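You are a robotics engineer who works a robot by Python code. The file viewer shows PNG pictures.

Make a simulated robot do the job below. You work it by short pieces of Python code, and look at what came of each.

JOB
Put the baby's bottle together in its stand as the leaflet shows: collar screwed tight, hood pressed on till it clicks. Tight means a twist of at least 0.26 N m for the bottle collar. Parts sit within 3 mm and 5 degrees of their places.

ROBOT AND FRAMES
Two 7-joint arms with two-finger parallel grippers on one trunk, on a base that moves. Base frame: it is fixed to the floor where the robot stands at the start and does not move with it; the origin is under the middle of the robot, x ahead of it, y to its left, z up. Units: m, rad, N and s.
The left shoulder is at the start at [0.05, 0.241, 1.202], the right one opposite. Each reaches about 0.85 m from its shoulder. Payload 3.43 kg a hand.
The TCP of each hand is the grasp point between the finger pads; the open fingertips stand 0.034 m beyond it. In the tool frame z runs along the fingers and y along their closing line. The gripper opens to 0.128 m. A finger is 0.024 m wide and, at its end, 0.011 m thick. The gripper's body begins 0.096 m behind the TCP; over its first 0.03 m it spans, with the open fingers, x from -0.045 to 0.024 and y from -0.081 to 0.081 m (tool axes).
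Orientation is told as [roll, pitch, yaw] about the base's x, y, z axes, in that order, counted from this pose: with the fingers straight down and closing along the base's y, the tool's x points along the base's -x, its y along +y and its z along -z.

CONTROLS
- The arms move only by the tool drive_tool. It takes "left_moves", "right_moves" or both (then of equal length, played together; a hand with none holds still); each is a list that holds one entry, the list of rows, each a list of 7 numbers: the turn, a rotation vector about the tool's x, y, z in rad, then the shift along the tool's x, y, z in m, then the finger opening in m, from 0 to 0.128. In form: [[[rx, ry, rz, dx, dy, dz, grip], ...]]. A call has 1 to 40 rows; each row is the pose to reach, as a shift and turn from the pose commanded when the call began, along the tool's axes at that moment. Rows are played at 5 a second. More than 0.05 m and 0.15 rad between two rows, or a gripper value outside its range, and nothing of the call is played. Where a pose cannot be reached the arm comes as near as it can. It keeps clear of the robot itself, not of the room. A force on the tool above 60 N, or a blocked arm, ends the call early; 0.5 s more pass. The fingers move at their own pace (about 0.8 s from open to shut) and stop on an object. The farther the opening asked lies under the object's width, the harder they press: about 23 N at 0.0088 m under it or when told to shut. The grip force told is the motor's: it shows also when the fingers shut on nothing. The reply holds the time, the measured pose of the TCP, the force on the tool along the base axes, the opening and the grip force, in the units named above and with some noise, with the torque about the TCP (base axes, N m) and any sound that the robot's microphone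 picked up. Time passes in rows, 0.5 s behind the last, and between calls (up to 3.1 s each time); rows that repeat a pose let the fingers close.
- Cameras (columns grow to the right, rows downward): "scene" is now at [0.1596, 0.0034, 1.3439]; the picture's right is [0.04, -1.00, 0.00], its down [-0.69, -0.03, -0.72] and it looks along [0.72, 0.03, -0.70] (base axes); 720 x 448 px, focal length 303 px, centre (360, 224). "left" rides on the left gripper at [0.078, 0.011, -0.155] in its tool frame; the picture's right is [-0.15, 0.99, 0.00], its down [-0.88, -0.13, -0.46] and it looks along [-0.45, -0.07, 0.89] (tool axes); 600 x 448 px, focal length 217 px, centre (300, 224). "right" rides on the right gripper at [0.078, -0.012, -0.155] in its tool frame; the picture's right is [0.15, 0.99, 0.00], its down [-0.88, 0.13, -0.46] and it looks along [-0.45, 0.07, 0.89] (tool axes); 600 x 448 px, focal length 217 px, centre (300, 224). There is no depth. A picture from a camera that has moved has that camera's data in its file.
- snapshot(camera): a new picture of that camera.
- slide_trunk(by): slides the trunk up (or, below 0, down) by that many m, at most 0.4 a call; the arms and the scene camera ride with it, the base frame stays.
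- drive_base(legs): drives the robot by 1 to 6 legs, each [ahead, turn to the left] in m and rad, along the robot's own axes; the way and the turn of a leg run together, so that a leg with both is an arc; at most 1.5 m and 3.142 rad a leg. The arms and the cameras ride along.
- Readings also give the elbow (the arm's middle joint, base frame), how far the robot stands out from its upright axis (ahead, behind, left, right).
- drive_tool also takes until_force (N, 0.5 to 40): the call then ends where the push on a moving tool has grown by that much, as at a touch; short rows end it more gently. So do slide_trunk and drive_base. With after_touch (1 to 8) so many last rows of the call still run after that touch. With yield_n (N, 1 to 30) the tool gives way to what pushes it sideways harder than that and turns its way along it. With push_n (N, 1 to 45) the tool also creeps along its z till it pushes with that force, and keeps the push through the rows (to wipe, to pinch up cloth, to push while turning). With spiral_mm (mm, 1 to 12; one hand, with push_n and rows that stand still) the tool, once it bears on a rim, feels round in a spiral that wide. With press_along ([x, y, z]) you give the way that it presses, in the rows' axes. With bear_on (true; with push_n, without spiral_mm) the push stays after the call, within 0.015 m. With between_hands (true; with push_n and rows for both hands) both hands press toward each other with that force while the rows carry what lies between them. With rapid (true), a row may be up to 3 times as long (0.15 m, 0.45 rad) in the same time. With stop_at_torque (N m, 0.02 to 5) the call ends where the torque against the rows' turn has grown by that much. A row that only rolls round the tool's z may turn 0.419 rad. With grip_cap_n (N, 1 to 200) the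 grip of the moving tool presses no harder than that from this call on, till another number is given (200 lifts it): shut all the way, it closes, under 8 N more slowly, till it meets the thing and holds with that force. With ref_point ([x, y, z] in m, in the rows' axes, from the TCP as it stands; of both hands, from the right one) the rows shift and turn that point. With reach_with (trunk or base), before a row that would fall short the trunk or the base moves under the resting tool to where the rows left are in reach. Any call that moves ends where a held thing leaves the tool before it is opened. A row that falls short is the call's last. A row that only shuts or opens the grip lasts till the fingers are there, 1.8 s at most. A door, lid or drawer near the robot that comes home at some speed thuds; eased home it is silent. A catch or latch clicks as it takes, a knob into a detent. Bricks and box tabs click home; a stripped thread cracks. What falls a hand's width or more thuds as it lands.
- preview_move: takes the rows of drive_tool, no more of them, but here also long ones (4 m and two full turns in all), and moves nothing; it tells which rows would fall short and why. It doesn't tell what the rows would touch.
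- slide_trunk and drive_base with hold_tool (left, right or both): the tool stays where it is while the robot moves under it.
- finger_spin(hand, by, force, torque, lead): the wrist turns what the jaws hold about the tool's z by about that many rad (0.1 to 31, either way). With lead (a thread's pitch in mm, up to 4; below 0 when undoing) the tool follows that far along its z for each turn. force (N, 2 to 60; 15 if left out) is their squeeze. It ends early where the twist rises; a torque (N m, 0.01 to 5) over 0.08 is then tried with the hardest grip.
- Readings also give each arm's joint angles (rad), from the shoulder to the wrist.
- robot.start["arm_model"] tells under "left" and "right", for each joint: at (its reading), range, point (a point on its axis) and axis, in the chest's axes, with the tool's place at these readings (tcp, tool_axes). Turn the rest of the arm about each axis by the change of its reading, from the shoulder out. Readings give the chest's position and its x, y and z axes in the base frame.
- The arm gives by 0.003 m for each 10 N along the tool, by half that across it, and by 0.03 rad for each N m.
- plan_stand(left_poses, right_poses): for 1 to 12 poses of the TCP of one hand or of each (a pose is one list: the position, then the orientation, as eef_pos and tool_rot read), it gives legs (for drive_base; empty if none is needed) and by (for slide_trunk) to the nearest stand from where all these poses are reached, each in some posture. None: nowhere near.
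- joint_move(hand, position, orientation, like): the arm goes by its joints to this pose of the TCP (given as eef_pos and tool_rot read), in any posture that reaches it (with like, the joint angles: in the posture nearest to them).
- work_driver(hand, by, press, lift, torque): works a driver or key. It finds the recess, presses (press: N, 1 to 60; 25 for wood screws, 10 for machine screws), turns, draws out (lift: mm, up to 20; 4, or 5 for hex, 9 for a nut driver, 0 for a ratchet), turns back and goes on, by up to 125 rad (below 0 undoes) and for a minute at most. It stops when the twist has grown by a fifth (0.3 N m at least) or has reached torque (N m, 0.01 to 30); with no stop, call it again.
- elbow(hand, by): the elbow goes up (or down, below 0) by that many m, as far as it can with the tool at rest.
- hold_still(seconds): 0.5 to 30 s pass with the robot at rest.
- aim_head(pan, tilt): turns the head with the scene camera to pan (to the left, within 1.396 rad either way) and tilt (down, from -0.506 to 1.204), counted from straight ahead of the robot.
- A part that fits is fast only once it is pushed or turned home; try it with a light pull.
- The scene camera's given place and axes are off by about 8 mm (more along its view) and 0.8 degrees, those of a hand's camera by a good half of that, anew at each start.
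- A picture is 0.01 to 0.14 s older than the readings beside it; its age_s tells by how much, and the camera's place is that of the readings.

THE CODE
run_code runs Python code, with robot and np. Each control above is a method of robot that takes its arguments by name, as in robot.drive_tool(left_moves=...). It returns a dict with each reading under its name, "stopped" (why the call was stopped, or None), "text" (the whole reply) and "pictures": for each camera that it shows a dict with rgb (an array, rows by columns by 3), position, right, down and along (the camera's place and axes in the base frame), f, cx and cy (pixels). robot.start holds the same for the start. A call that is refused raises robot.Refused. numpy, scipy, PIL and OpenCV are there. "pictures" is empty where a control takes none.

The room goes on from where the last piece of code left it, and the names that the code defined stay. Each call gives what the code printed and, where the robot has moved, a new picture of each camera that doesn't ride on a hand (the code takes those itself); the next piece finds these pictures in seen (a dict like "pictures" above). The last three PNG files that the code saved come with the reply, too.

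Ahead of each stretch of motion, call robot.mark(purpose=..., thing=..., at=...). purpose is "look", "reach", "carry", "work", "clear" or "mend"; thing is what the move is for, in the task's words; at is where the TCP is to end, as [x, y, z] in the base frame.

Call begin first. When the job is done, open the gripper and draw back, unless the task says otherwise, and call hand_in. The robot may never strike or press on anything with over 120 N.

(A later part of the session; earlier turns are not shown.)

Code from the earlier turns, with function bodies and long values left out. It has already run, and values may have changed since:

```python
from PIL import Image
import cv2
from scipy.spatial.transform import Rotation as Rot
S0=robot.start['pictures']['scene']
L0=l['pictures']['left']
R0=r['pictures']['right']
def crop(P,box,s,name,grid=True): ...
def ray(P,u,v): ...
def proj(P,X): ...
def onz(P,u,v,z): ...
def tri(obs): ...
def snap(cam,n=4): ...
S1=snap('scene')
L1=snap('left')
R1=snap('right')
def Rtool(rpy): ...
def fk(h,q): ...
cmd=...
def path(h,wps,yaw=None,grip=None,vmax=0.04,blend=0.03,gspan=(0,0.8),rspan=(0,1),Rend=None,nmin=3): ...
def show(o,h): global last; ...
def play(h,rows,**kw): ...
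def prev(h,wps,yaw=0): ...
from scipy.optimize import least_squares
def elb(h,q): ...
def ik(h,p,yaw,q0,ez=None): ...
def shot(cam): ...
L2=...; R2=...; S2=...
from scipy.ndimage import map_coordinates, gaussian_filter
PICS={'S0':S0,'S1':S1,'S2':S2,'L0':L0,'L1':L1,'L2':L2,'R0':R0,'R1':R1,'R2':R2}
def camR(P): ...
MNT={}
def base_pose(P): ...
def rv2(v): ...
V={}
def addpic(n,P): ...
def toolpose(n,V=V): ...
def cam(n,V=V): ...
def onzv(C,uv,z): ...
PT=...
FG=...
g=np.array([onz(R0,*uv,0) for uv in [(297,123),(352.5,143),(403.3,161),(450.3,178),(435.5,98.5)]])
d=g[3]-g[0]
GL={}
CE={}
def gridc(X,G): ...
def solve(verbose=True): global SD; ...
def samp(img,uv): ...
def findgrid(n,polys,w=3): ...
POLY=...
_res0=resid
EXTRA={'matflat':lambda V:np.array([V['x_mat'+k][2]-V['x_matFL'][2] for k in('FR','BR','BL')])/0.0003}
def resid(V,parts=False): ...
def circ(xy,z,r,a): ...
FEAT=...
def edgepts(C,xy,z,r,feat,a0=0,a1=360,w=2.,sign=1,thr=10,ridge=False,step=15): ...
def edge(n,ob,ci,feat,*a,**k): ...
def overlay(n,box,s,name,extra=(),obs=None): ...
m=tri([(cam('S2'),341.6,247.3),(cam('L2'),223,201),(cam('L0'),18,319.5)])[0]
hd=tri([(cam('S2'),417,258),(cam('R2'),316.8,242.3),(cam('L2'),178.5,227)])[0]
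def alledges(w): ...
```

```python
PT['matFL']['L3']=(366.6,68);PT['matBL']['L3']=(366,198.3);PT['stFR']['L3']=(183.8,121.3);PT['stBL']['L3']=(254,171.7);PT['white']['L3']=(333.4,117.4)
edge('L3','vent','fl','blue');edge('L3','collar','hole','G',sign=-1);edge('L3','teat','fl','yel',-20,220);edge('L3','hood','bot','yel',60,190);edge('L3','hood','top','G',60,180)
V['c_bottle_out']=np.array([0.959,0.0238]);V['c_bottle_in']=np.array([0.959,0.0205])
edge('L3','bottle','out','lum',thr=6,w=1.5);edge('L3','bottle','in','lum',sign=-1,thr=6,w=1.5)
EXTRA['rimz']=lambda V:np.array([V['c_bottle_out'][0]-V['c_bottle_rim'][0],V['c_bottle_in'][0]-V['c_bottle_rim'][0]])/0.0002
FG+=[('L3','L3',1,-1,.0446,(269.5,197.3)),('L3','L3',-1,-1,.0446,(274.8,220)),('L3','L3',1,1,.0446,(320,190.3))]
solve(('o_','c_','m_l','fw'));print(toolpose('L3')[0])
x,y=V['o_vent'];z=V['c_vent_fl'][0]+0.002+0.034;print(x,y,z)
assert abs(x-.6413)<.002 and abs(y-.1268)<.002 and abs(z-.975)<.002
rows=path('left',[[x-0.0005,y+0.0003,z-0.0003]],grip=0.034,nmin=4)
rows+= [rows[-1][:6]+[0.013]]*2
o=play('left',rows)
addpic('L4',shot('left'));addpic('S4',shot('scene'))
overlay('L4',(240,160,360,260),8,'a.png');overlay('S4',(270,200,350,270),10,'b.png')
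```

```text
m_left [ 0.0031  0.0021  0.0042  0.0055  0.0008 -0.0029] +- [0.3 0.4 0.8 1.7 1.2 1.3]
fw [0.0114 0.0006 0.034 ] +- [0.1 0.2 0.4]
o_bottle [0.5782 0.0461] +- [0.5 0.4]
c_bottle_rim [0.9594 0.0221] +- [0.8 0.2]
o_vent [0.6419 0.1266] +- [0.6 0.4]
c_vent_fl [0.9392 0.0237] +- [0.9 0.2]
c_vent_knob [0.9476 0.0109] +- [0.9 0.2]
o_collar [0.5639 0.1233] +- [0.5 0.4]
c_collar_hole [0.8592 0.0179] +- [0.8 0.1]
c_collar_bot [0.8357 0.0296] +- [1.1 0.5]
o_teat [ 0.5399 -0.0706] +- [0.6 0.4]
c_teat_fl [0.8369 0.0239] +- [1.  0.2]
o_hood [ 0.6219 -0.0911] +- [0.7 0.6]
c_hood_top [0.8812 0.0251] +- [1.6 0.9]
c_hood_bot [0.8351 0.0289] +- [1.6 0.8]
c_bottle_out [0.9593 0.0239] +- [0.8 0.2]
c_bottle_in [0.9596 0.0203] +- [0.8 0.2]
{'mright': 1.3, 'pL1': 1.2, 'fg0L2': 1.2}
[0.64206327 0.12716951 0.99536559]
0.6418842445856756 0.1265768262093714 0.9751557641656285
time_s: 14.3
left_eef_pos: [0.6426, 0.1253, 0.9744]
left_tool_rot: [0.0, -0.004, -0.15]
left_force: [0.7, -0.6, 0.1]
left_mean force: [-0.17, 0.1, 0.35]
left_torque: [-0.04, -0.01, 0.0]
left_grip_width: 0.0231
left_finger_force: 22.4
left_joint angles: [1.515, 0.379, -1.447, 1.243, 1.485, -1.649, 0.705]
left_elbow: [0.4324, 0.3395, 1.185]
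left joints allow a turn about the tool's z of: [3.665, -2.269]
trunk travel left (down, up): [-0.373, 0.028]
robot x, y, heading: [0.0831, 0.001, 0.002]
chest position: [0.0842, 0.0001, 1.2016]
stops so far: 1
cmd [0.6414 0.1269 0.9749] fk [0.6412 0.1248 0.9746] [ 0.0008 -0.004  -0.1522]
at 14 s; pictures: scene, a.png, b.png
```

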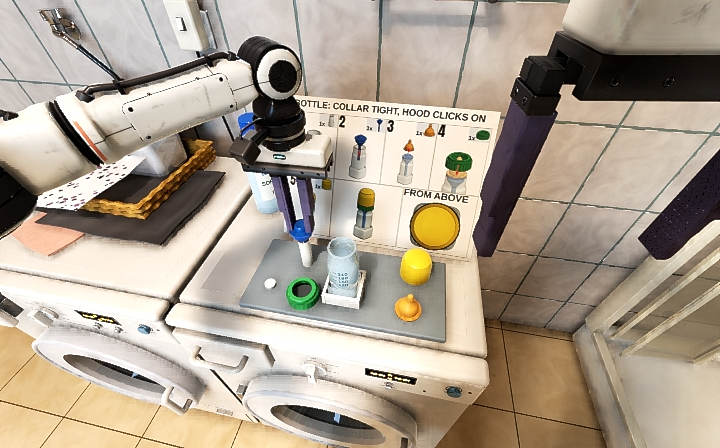

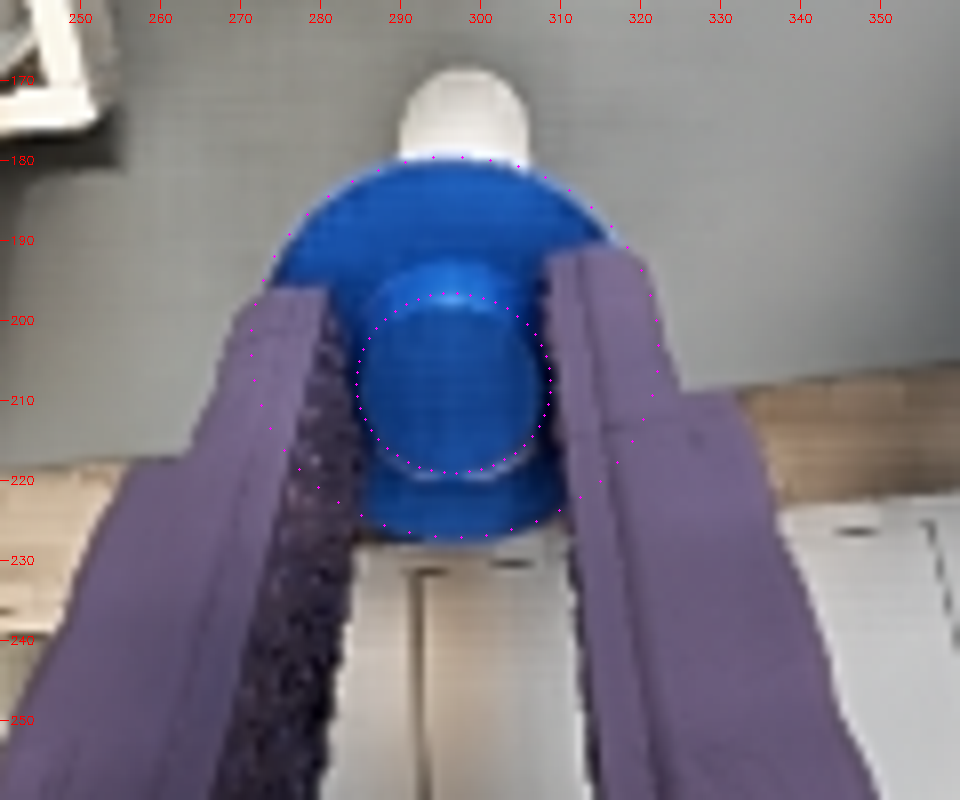

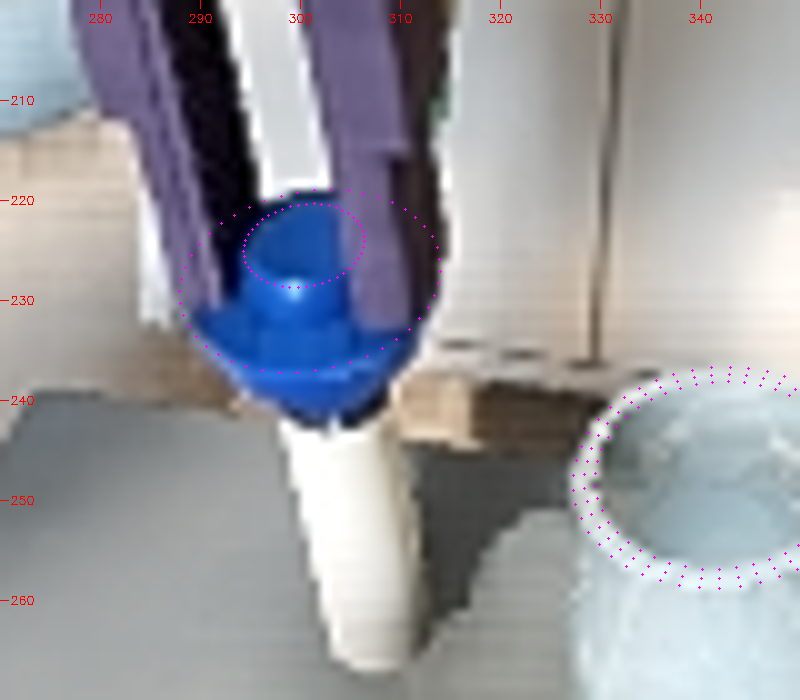

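```python
BX,BY=V['o_bottle']
p=cmd['left'][0]
rows=path('left',[[p[0],p[1],1.122],[BX,BY,1.122],[BX,BY,1.108]],vmax=0.025,blend=[0.035,0.014])
t=robot.preview_move(left_moves=[rows])['text'];print(t)
assert 'every row' in t
robot.mark(purpose='carry',thing='blue vent insert',at=[BX,BY,0.997])
o=play('left',rows)
addpic('L5',shot('left'));addpic('S5',shot('scene'))
p,R=toolpose('L5');ex=[(p[:2],p[2]-0.0355,0.0237),(p[:2],p[2]-0.135,0.004)]
overlay('L5',(220,130,380,260),8,'a.png',ex);overlay('S5',(280,120,400,280),7,'b.png',ex)
```

```text
every row is in reach
time_s: 17.8
left_eef_pos: [0.5794, 0.0452, 1.1085]
left_tool_rot: [0.002, -0.004, -0.15]
left_force: [0.6, 0.0, -0.8]
left_torque: [0.0, 0.0, -0.01]
left_grip_width: 0.0231
left_finger_force: 21.7
left_joint angles: [1.824, 0.25, -1.485, 1.33, 1.773, -1.77, 0.958]
left_elbow: [0.4283, 0.3019, 1.2789]
left joints allow a turn about the tool's z of: [3.84, -2.094]
trunk travel left (down, up): [-0.373, 0.028]
robot x, y, heading: [0.0831, 0.001, 0.002]
chest position: [0.0843, 0.0001, 1.2018]
stops so far: 1
cmd [0.5782 0.0461 1.108 ] fk [0.5781 0.0452 1.1078] [ 0.0021 -0.0039 -0.1525]
at 18 s; pictures: scene, a.png, b.png
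```

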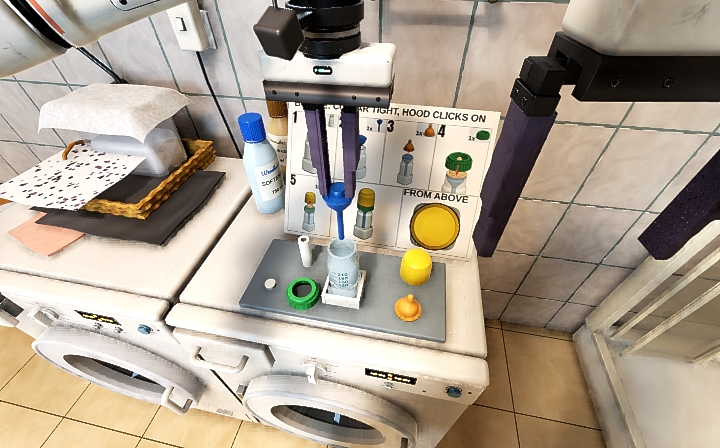

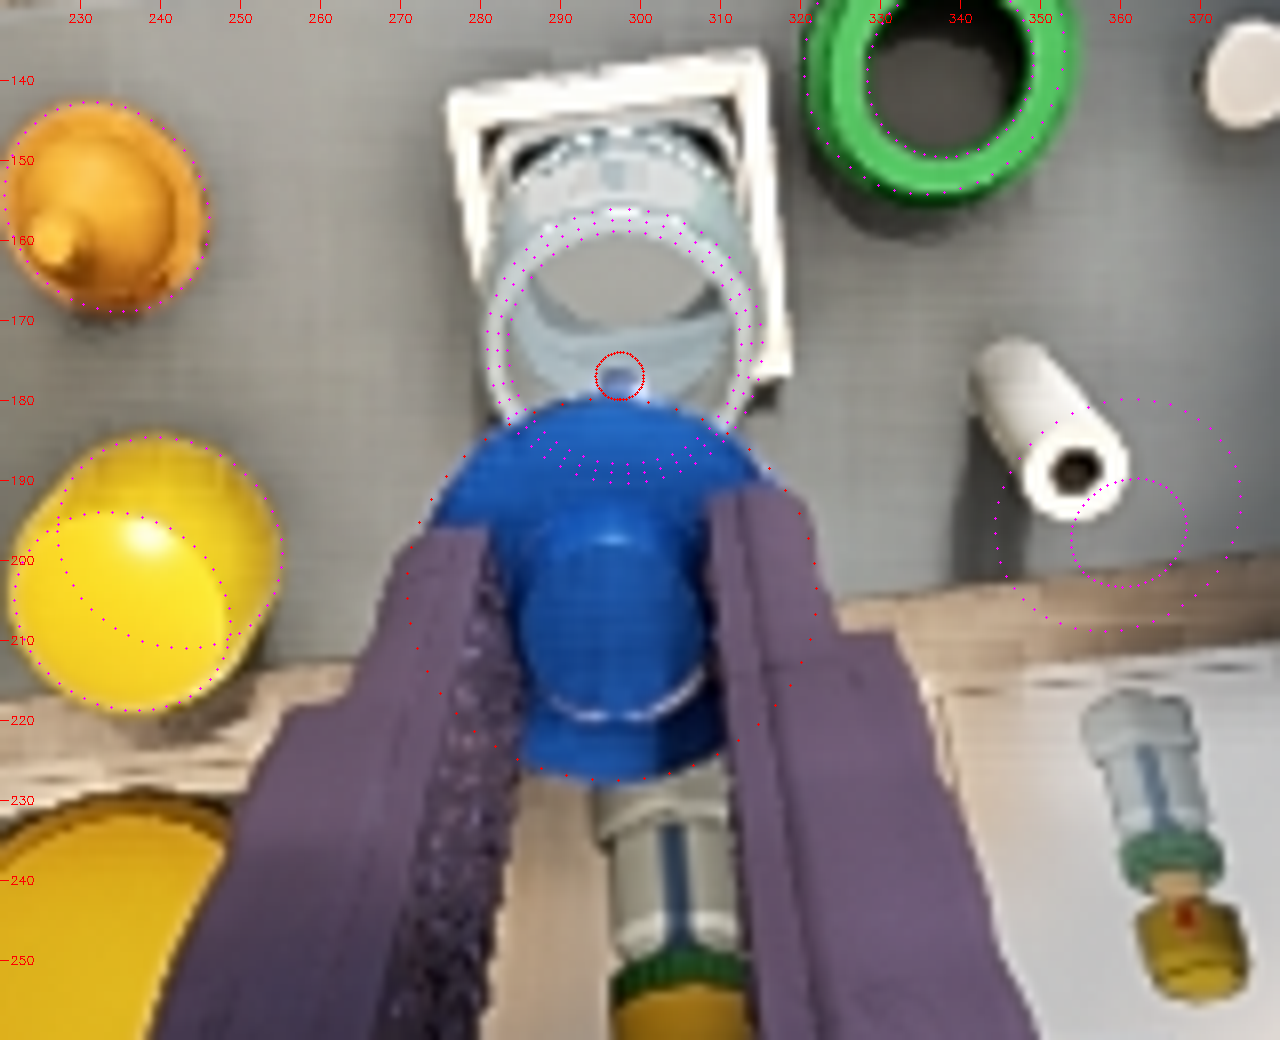

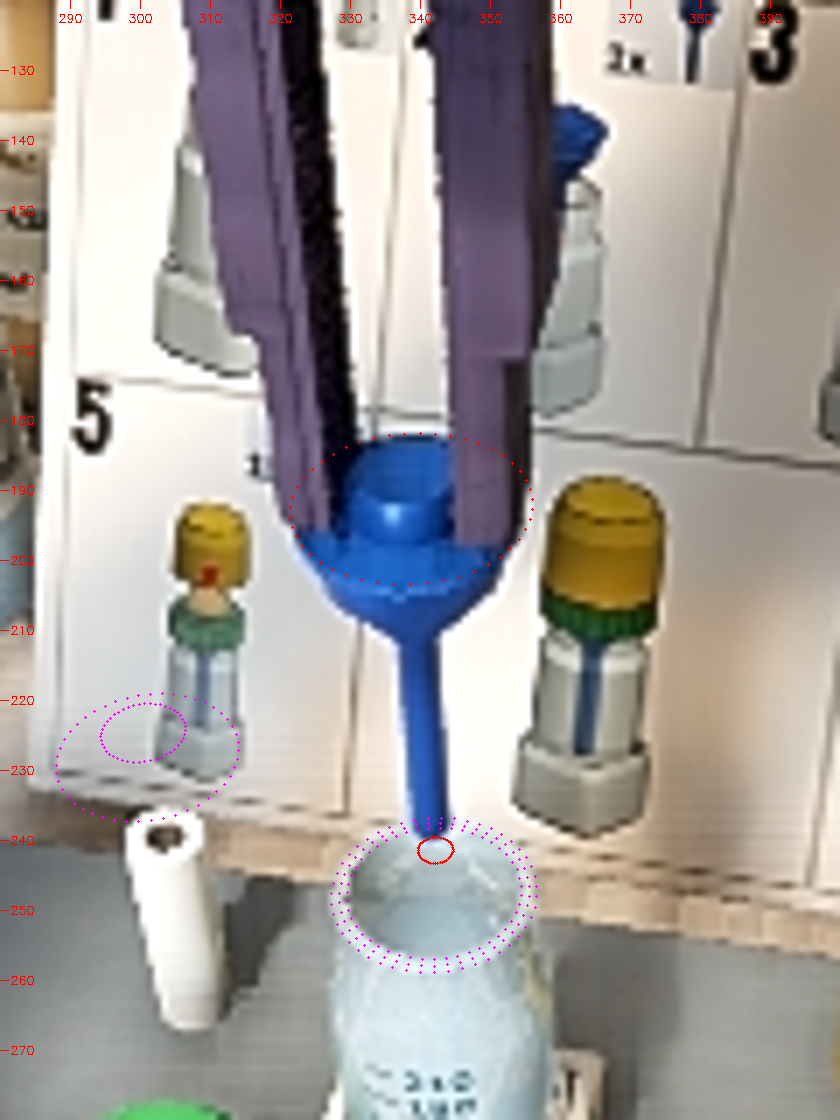

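```python
o=play('left',path('left',[[0.5774,0.0467,1.006]],vmax=0.03))
if o['stopped'] is None:
    o=play('left',path('left',[[0.5774,0.0467,0.994]],vmax=0.003),until_force=2.5)
addpic('L6',shot('left'));addpic('S6',shot('scene'))
p,R=toolpose('L6');print(p)
overlay('L6',(240,150,360,260),8,'a.png',obs=['bottle']);overlay('S6',(310,215,380,285),10,'b.png',obs=['bottle'])
```

```text
time_s: 19.3
left_eef_pos: [0.5762, 0.0456, 1.0063]
left_tool_rot: [0.002, -0.004, -0.149]
left_force: [0.3, -0.8, -0.4]
left_torque: [-0.02, 0.05, 0.02]
left_grip_width: 0.0231
left_finger_force: 21.8
left_joint angles: [1.663, 0.293, -1.576, 1.445, 1.653, -1.602, 1.004]
left_elbow: [0.4361, 0.312, 1.2295]
left joints allow a turn about the tool's z of: [4.014, -1.92]
trunk travel left (down, up): [-0.373, 0.028]
robot x, y, heading: [0.0831, 0.001, 0.002]
chest position: [0.0844, 0.001, 1.2032]
stops so far: 1
cmd [0.5774 0.0467 1.006 ] fk [0.5762 0.0461 1.0052] [ 0.0005 -0.0029 -0.149 ]
time_s: 21.0
left_eef_pos: [0.5777, 0.0482, 0.9988]
left_tool_rot: [0.002, -0.004, -0.15]
left_force: [0.3, 1.1, 0.0]
left_torque: [-0.01, -0.03, 0.01]
left_grip_width: 0.0231
left_finger_force: 22.3
left_joint angles: [1.651, 0.293, -1.58, 1.445, 1.641, -1.593, 1.0]
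left_elbow: [0.4365, 0.3138, 1.2257]
left joints allow a turn about the tool's z of: [4.014, -1.92]
trunk travel left (down, up): [-0.374, 0.027]
robot x, y, heading: [0.0831, 0.001, 0.002]
chest position: [0.0844, 0.0009, 1.2032]
stops so far: 1
stopped in row 6 (left hand): the force on the tool changed by as much as was asked; the commanded pose now lies on the row's line, as far along as the tool got
cmd [0.5777 0.0482 0.9988] fk [0.5771 0.0462 0.9996] [ 0.0012 -0.0042 -0.1524]
[0.57715021 0.04744176 0.99825206]
at 21 s; pictures: scene, a.png, b.png
```

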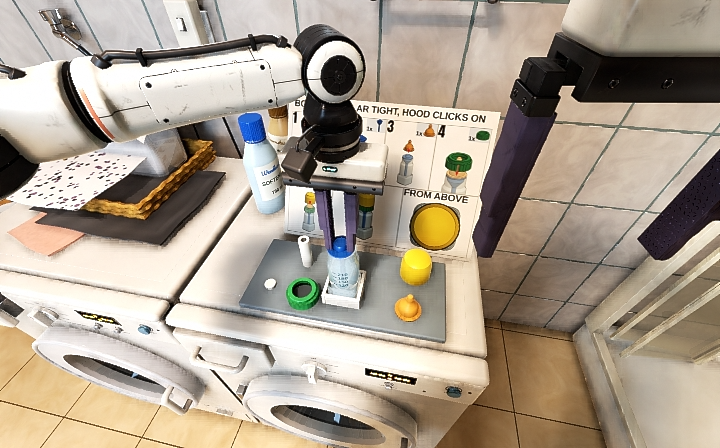

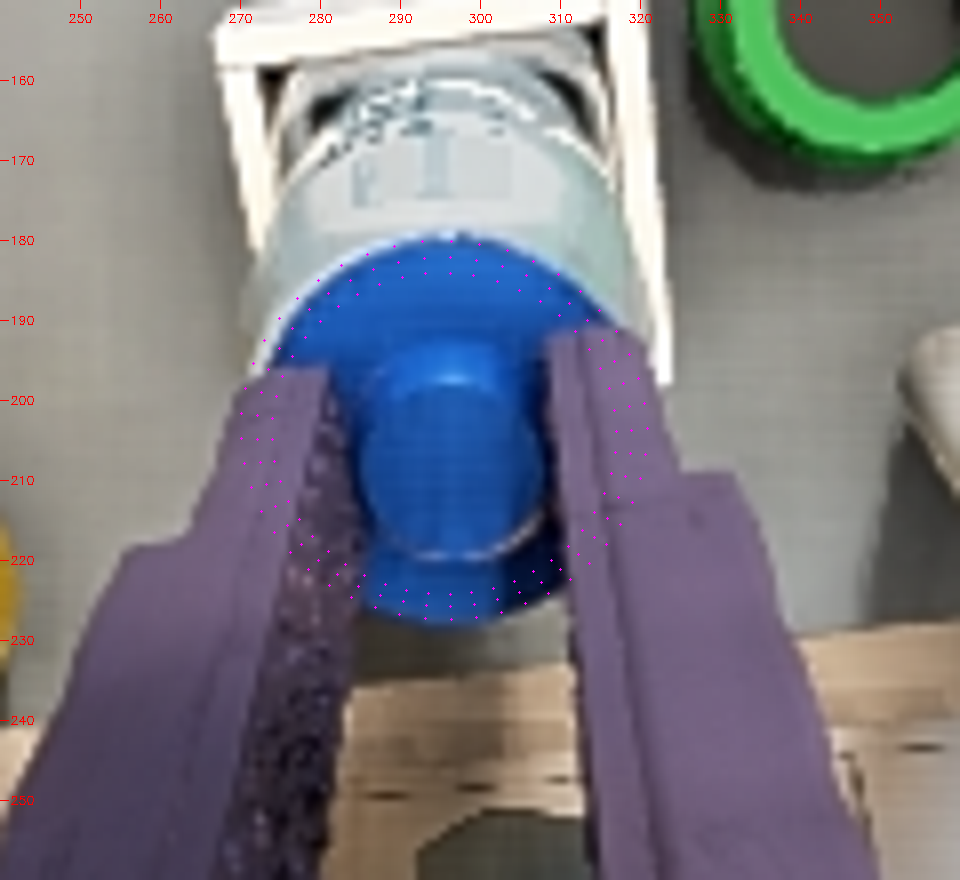

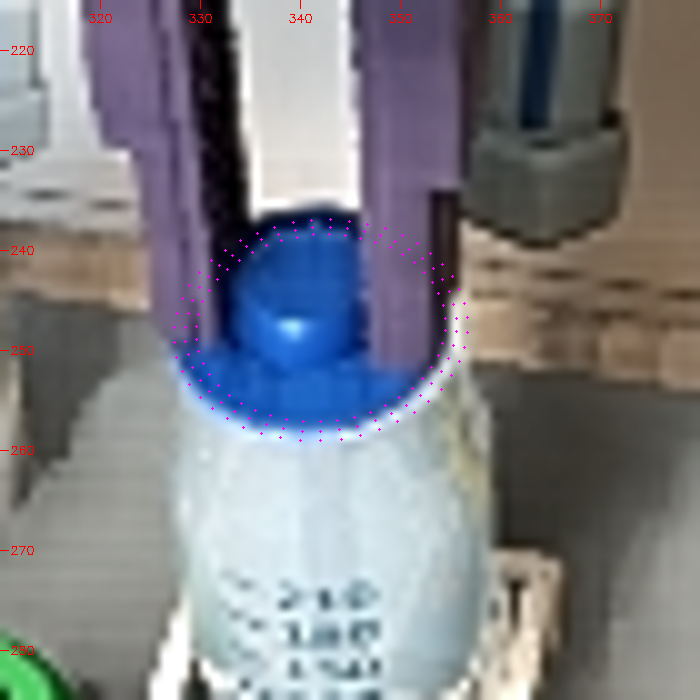

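```python
cmd['left']=[np.array([0.5774,0.0467,0.9985]),Rtool([0,0,-0.15]),0.013]
robot.mark(purpose='clear',thing='blue vent insert',at=[0.548,0.225,1.03])
cmd['left'][2]=0.04
rows=[[0,0,0,0,0,0,0.04]]+path('left',[[0.5774,0.0467,1.045],[0.548,0.225,1.03]],yaw=-1.39,grip=0.085,vmax=0.03,blend=0.025,gspan=(0.3,0.9),rspan=(0.1,1))
o=play('left',rows)
addpic('L7',shot('left'));addpic('S7',shot('scene'));addpic('R7',shot('right'))
print(toolpose('R7')[0],toolpose('R2')[0],cmd['right'][0],o['right_tool_rot'])
t=V['o_teat'];ex=[(t,0.879,0.005),(t,0.866,0.0055),(t,0.860,0.009),(t,0.85,0.015),(t,0.838,0.0172)]
overlay('S7',(310,215,430,330),10,'a.png',ex,obs=['bottle']);overlay('L0',(0,250,45,290),20,'b.png',ex,obs=['teat']);overlay('L3',(85,110,165,175),12,'c.png',ex,obs=['teat'])
```

```text
time_s: 25.4
left_eef_pos: [0.5486, 0.2256, 1.0302]
left_tool_rot: [0.003, 0.001, -1.387]
left_force: [0.0, 0.1, 0.1]
left_torque: [0.02, -0.02, -0.04]
left_grip_width: 0.0859
left_finger_force: 0.0
left_joint angles: [1.667, 0.824, -1.494, 1.768, 1.662, -1.7, -0.438]
left_elbow: [0.3599, 0.4566, 1.2247]
left joints allow a turn about the tool's z of: [2.443, -3.491]
trunk travel left (down, up): [-0.374, 0.027]
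robot x, y, heading: [0.0831, 0.001, 0.002]
chest position: [0.0844, 0.0009, 1.2028]
stops so far: 1
cmd [0.548 0.225 1.03 ] fk [0.5476 0.2249 1.0314] [ 3.1000e-03 -9.0000e-04 -1.3903e+00]
[ 0.42222104 -0.15905987  1.17519254] [ 0.42219298 -0.15932185  1.17551005] [ 0.4215 -0.159   1.1748] [0.001, 0.0, 0.002]
at 25 s; pictures: scene, a.png, b.png, c.png
```

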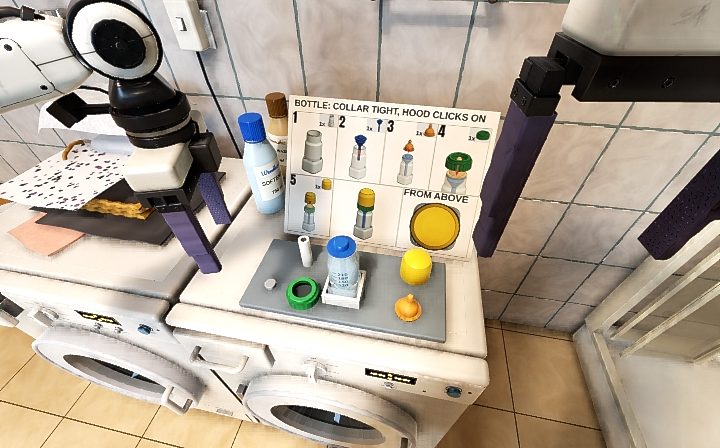

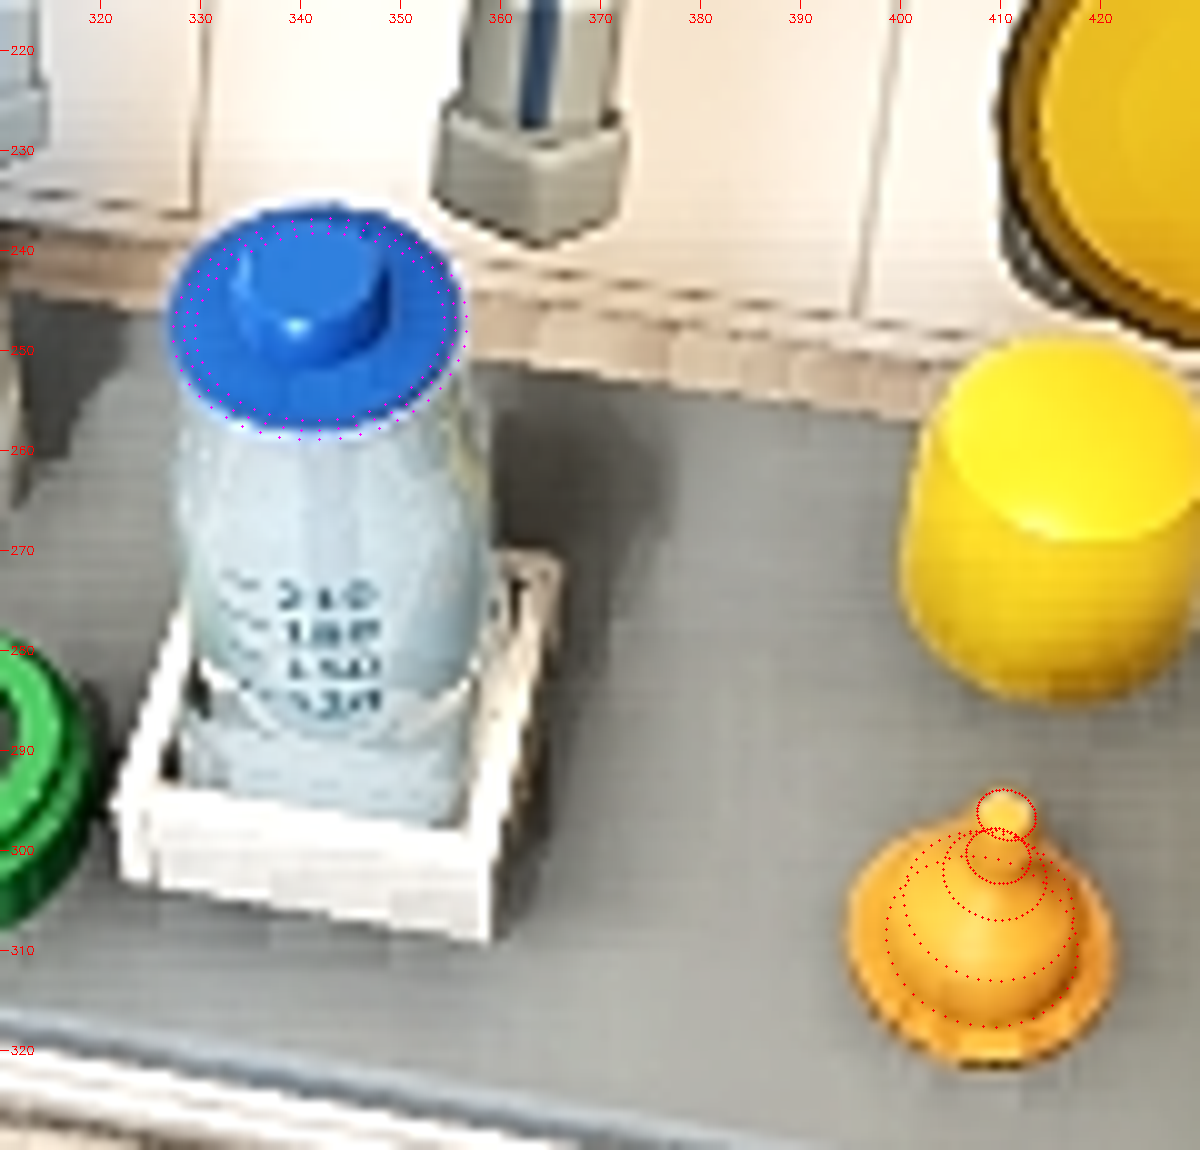

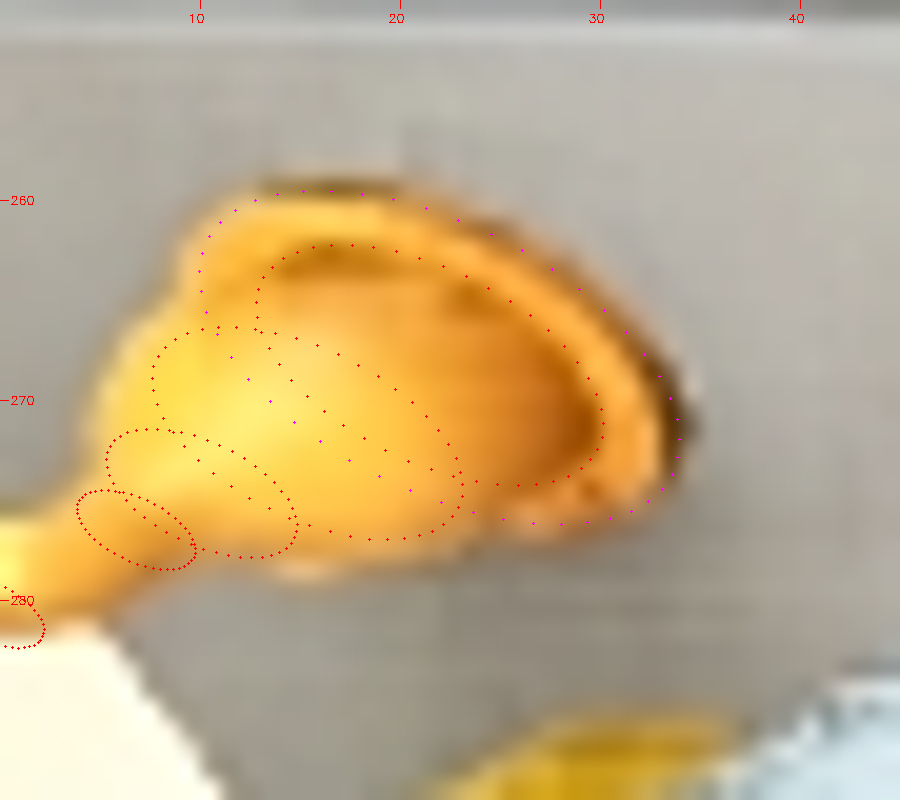

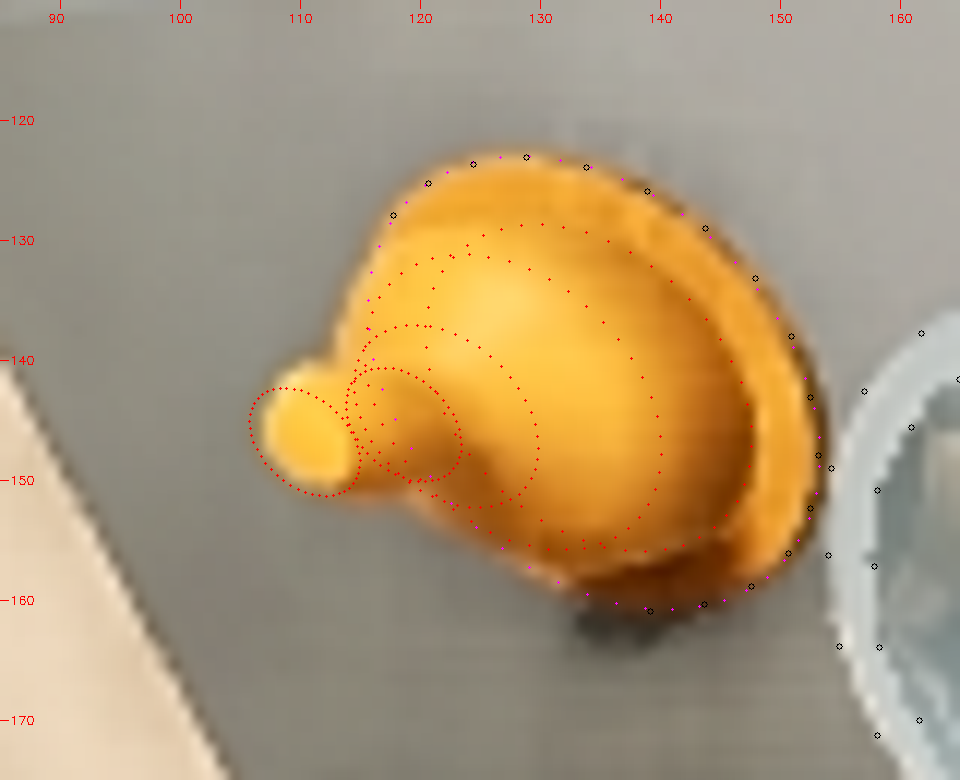

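```python
cmd['right']=[np.array([0.4219,-0.1592,1.1751]),Rtool([0.0005,0.0005,0.002]),0.128]
t=V['o_teat']
rows=path('right',[[t[0],t[1],1.0],[t[0],t[1],0.925]],yaw=0,grip=0.034,vmax=0.04,blend=0.06)
tx=robot.preview_move(right_moves=[rows])['text'];print(tx);assert 'every row' in tx
robot.mark(purpose='reach',thing='teat',at=[t[0],t[1],0.9015])
o=play('right',rows)
addpic('R8',shot('right'));addpic('S8',shot('scene'))
ex=[(t,0.878,0.005),(V['o_bottle'],0.9625,0.0237)]
overlay('R8',(220,110,580,320),4,'a.png',ex,obs=['teat','hood']);overlay('R8',(260,160,350,240),12,'b.png',ex,obs=['teat']);overlay('L7',(180,100,420,290),5,'c.png',ex)
```

```text
every row is in reach
time_s: 28.2
right_eef_pos: [0.5399, -0.0712, 0.9245]
right_tool_rot: [0.004, -0.002, 0.002]
right_force: [-0.2, 0.8, -0.1]
right_torque: [0.01, 0.01, -0.02]
right_grip_width: 0.0342
right_finger_force: 0.0
right_joint angles: [1.585, 0.415, -1.716, 1.665, 1.569, -1.428, 1.25]
right_elbow: [0.427, -0.3468, 1.2018]
right joints allow a turn about the tool's z of: [1.745, -4.189]
trunk travel left (down, up): [-0.374, 0.027]
robot x, y, heading: [0.0831, 0.001, 0.002]
chest position: [0.086, 0.0005, 1.201]
stops so far: 1
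cmd [ 0.5399 -0.0706  0.925 ] fk [ 0.5394 -0.0714  0.9263] [ 0.002  -0.0023 -0.0007]
at 28 s; pictures: scene, a.png, b.png, c.png
```

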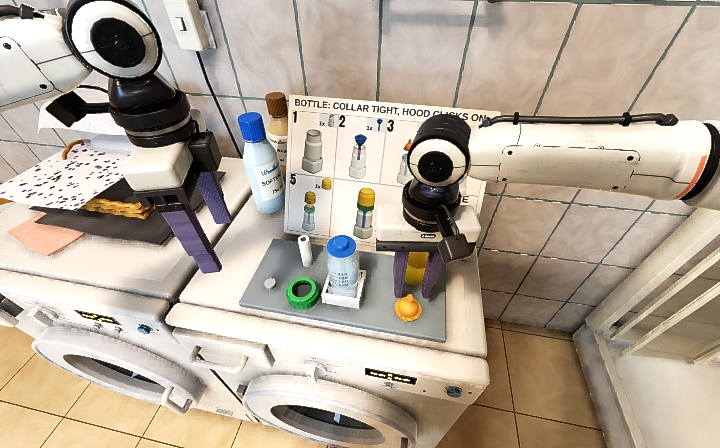

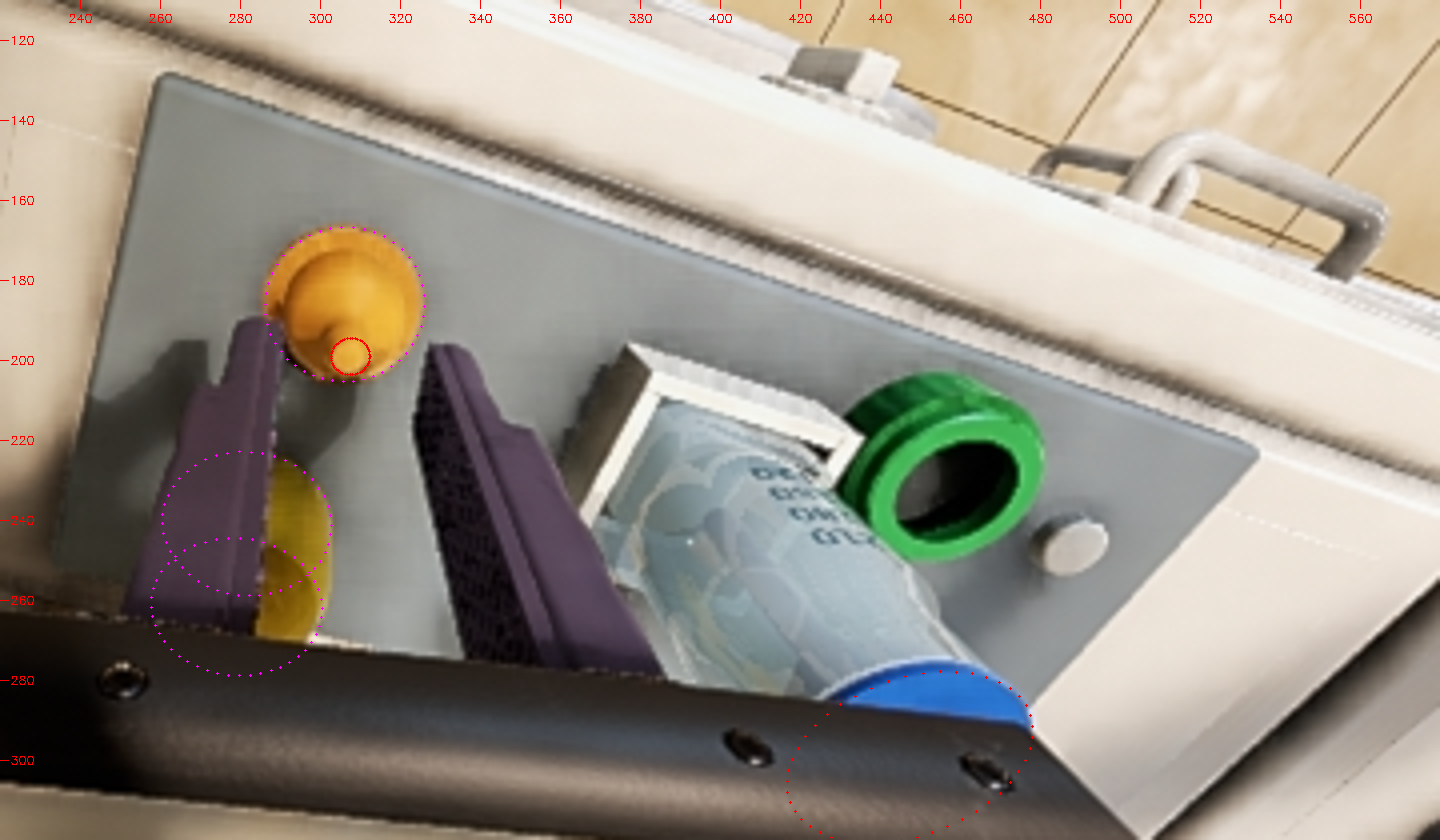

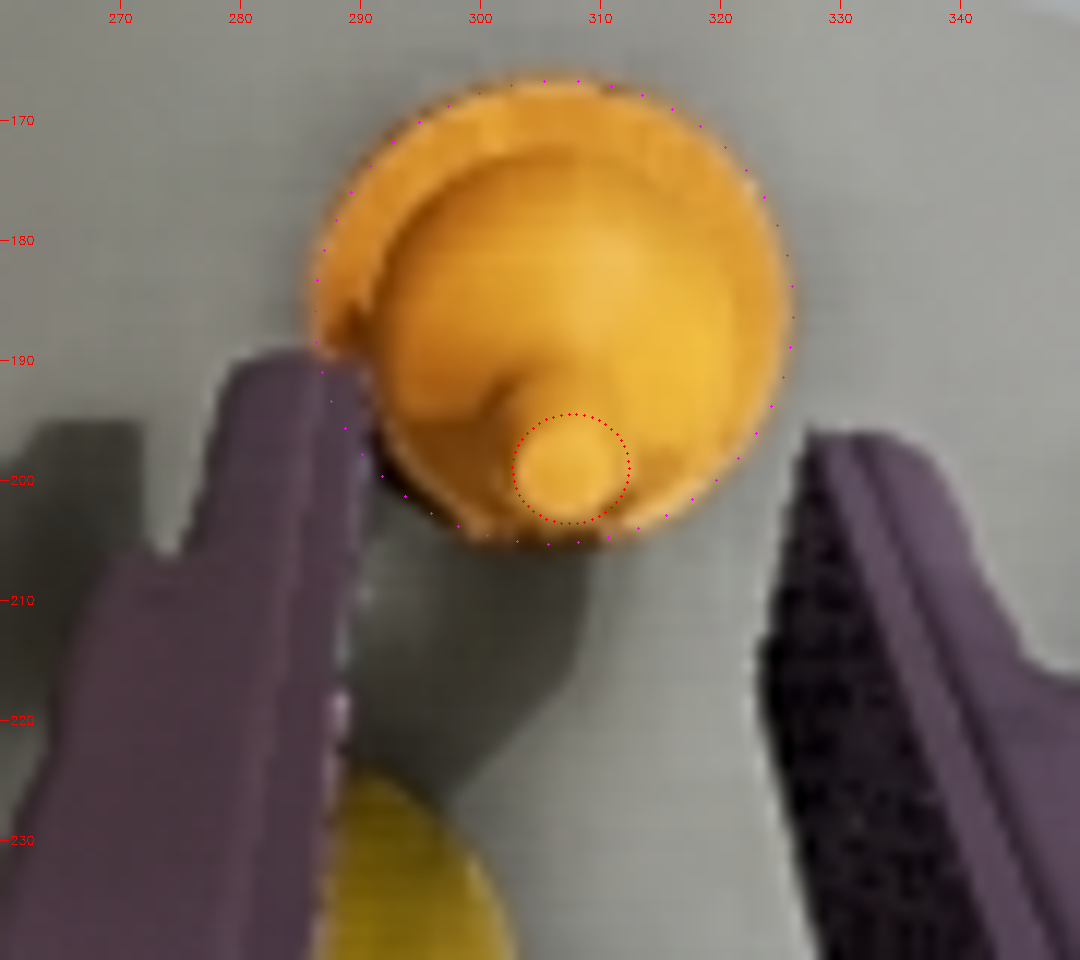

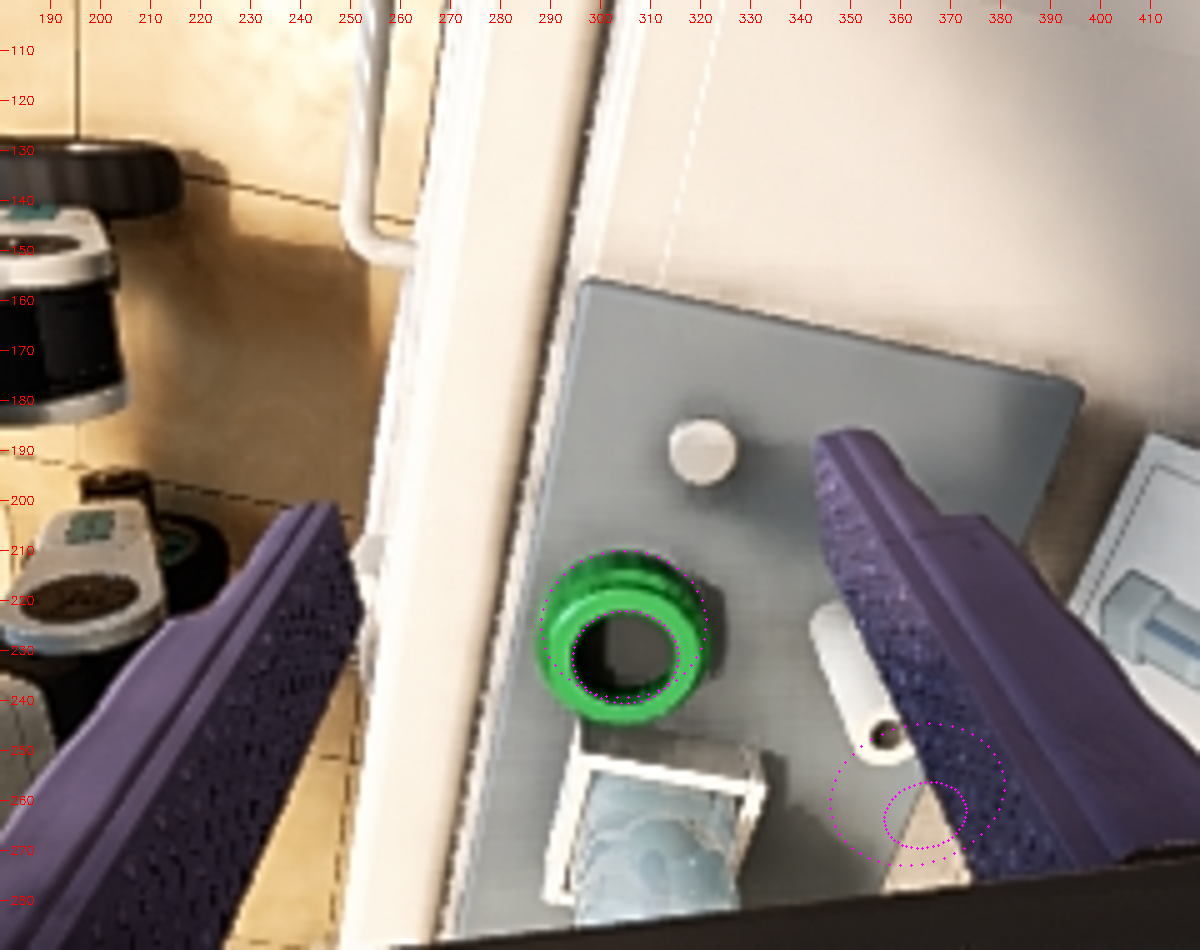

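```python
PT['matFR']['R8']=(258.7,128.7);PT['matFL']['R8']=(535.5,223);PT['white']['R8']=(488.3,246.8);PT['tip']['R8']=(307.2,199.2);PT['tip']['L3']=(110.5,146.5);PT['stFR']['R8']=(382.7,204)
PT['matFL']['L7']=(296.4,156.2);PT['matBL']['L7']=(397.6,178.2);PT['white']['L7']=(320.7,190.6);PT['stFR']['L7']=(288.4,280)
edge('R8','teat','fl','yel',20,260);edge('R8','collar','hole','G',150,340,sign=-1);edge('L7','collar','hole','G',-10,200,sign=-1);edge('L7','collar','bot','green',30,160)
edge('L5','teat','fl','yel',0,280);edge('L5','hood','bot','yel',60,200);edge('L5','hood','top','yel',250,360);edge('L5','collar','hole','G',sign=-1);edge('L5','bottle','rim','lum',60,300,ridge=True,thr=5)
FG+=[('R8','R8',1,-1,.0342,(290.6,190.4)),('R8','R8',1,1,.0342,(327.3,195.9)),('R8','R8',-1,1,.0342,(323,217))]
solve(('o_','c_','m_','fw','x_tip'));print(toolpose('R8')[0])
t=V['o_teat'];assert np.linalg.norm(t-[0.5399,-0.0706])<0.0015
rows=path('right',[[t[0],t[1]+0.0005,0.9015]],grip=0.024,nmin=4)
rows+=[rows[-1][:6]+[0.0]]*2
o=play('right',rows,grip_cap_n=12)
addpic('R9',shot('right'));addpic('S9',shot('scene'))
ex=[(t,0.878,0.005)]
overlay('R9',(260,160,350,240),10,'a.png',ex,obs=['teat']);overlay('S9',(380,270,440,330),12,'b.png',ex,obs=['teat'])
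```

```text
m_scene [-0.0011  0.0046  0.014  -0.002   0.0051  0.0135] +- [0.8 0.8 1.  1.7 1.6 1.4]
m_left [ 0.003   0.0022  0.0038  0.0056  0.0012 -0.0032] +- [0.3 0.4 0.7 1.6 1.1 1.2]
m_right [-0.0085  0.0029 -0.0087 -0.0027  0.0064  0.0041] +- [0.3 0.4 0.9 1.6 1.3 1.3]
x_tip [ 0.5394 -0.0704  0.879 ] +- [0.6 0.5 1. ]
fw [0.0114 0.0007 0.034 ] +- [0.1 0.2 0.4]
o_bottle [0.5781 0.0459] +- [0.4 0.4]
c_bottle_rim [0.9596 0.0221] +- [0.7 0.2]
o_vent [0.6418 0.1264] +- [0.5 0.4]
c_vent_fl [0.9393 0.0237] +- [0.8 0.2]
c_vent_knob [0.9478 0.0109] +- [0.9 0.2]
o_collar [0.5639 0.1231] +- [0.4 0.3]
c_collar_hole [0.8593 0.0179] +- [0.7 0.1]
c_collar_bot [0.8357 0.0295] +- [1.  0.4]
o_teat [ 0.5398 -0.0707] +- [0.5 0.4]
c_teat_fl [0.8373 0.0239] +- [0.9 0.1]
o_hood [ 0.6219 -0.0913] +- [0.6 0.5]
c_hood_top [0.8815 0.0252] +- [1.1 0.3]
c_hood_bot [0.8354 0.0289] +- [1.4 0.6]
c_bottle_out [0.9595 0.0239] +- [0.8 0.2]
c_bottle_in [0.9598 0.0203] +- [0.8 0.2]
{'mright': 1.3, 'matFLS2': 1.2, 'matFLL7': 1.1, 'matBLL3': 1.2, 'stFRR8': 1.7, 'fg0L2': 1.2}
[ 0.54023839 -0.07084817  0.92500768]
time_s: 30.7
right_eef_pos: [0.5401, -0.071, 0.9007]
right_tool_rot: [0.004, -0.002, 0.002]
right_force: [0.0, -0.9, -0.6]
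right_mean force: [0.14, -0.1, -0.2]
right_torque: [-0.03, 0.01, -0.02]
right_grip_width: 0.0111
right_finger_force: 10.3
right_joint angles: [1.545, 0.408, -1.737, 1.651, 1.531, -1.395, 1.25]
right_elbow: [0.4289, -0.3456, 1.1909]
right joints allow a turn about the tool's z of: [1.745, -4.189]
trunk travel left (down, up): [-0.374, 0.027]
robot x, y, heading: [0.0831, 0.001, 0.002]
chest position: [0.086, 0.0005, 1.201]
stops so far: 1
cmd [ 0.5398 -0.0702  0.9015] fk [ 0.5395 -0.0713  0.9034] [ 0.0013 -0.0019 -0.0014]
at 31 s; pictures: scene, a.png, b.png
```

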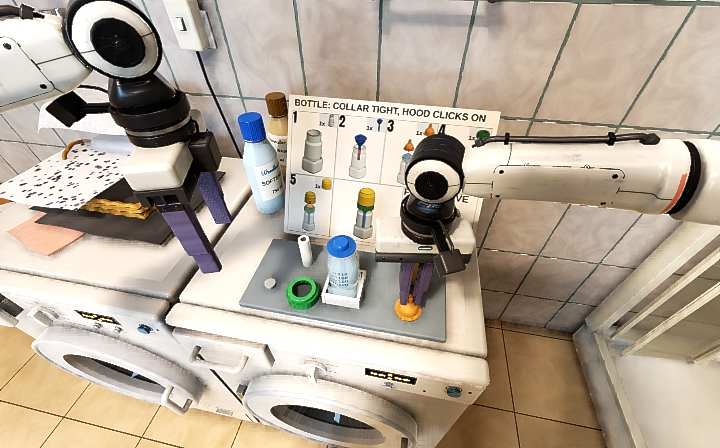

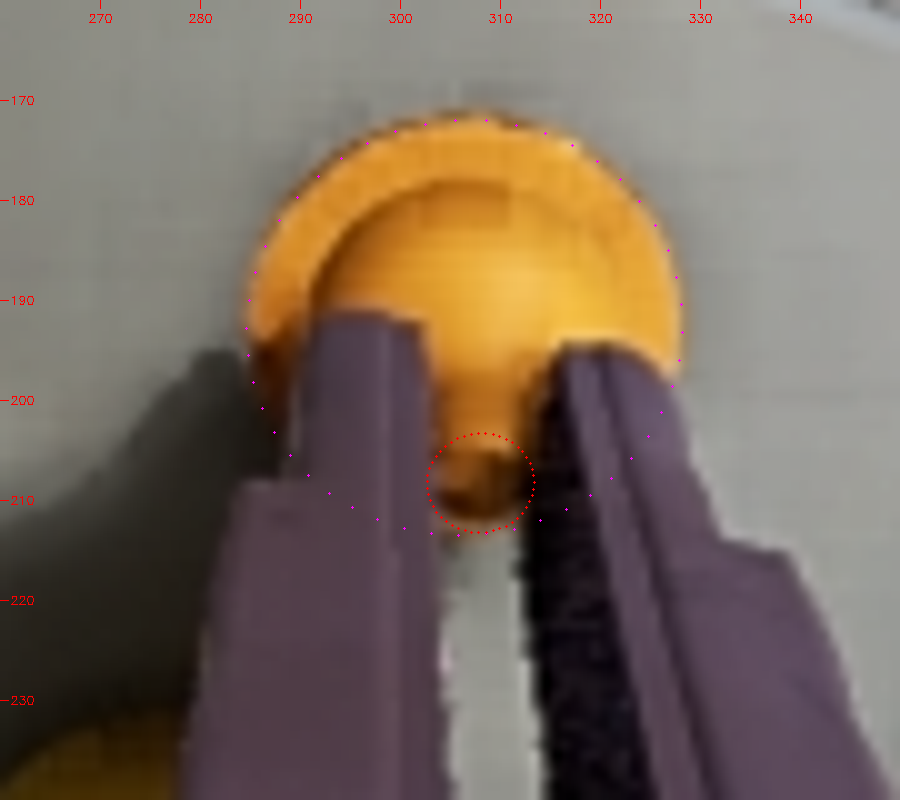

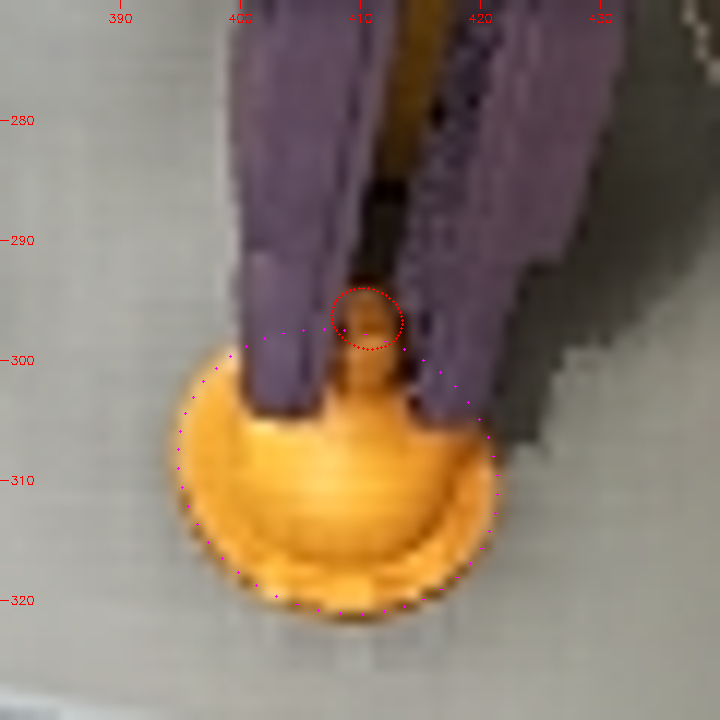

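```python
BX,BY=V['o_bottle'];p=cmd['right'][0]
rows=path('right',[[p[0],p[1],1.07],[BX,BY+0.0005,1.07],[BX,BY+0.0005,1.048]],vmax=0.028,blend=[0.06,0.02])
tx=robot.preview_move(right_moves=[rows])['text'];print(tx);assert 'every row' in tx
robot.mark(purpose='carry',thing='teat',at=[BX,BY,1.03])
o=play('right',rows)
addpic('R10',shot('right'));addpic('S10',shot('scene'))
p,R=toolpose('R10');print(p);q=p+R@[0,0,0.0642]
ex=[(q[:2],q[2],0.0239),(V['o_bottle'],0.9615,0.0237)]
overlay('R10',(260,150,350,230),10,'a.png',ex,obs=[]);overlay('S10',(310,200,380,270),12,'b.png',ex,obs=[])
```

```text
every row is in reach
time_s: 34.3
right_eef_pos: [0.5786, 0.0464, 1.0492]
right_tool_rot: [0.002, -0.002, 0.002]
right_force: [-0.2, -0.3, 0.3]
right_torque: [-0.04, -0.02, 0.01]
right_grip_width: 0.0111
right_finger_force: 10.5
right_joint angles: [1.759, 0.003, -1.574, 1.155, 1.744, -1.641, 1.157]
right_elbow: [0.4418, -0.2215, 1.2583]
right joints allow a turn about the tool's z of: [1.92, -4.014]
trunk travel left (down, up): [-0.374, 0.027]
robot x, y, heading: [0.0831, 0.001, 0.002]
chest position: [0.0861, 0.0005, 1.2015]
stops so far: 1
cmd [0.5781 0.0464 1.048 ] fk [0.5771 0.0451 1.0503] [ 0.0026 -0.0014  0.001 ]
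[0.57870407 0.04552549 1.04882341]
at 34 s; pictures: scene, a.png, b.png
```

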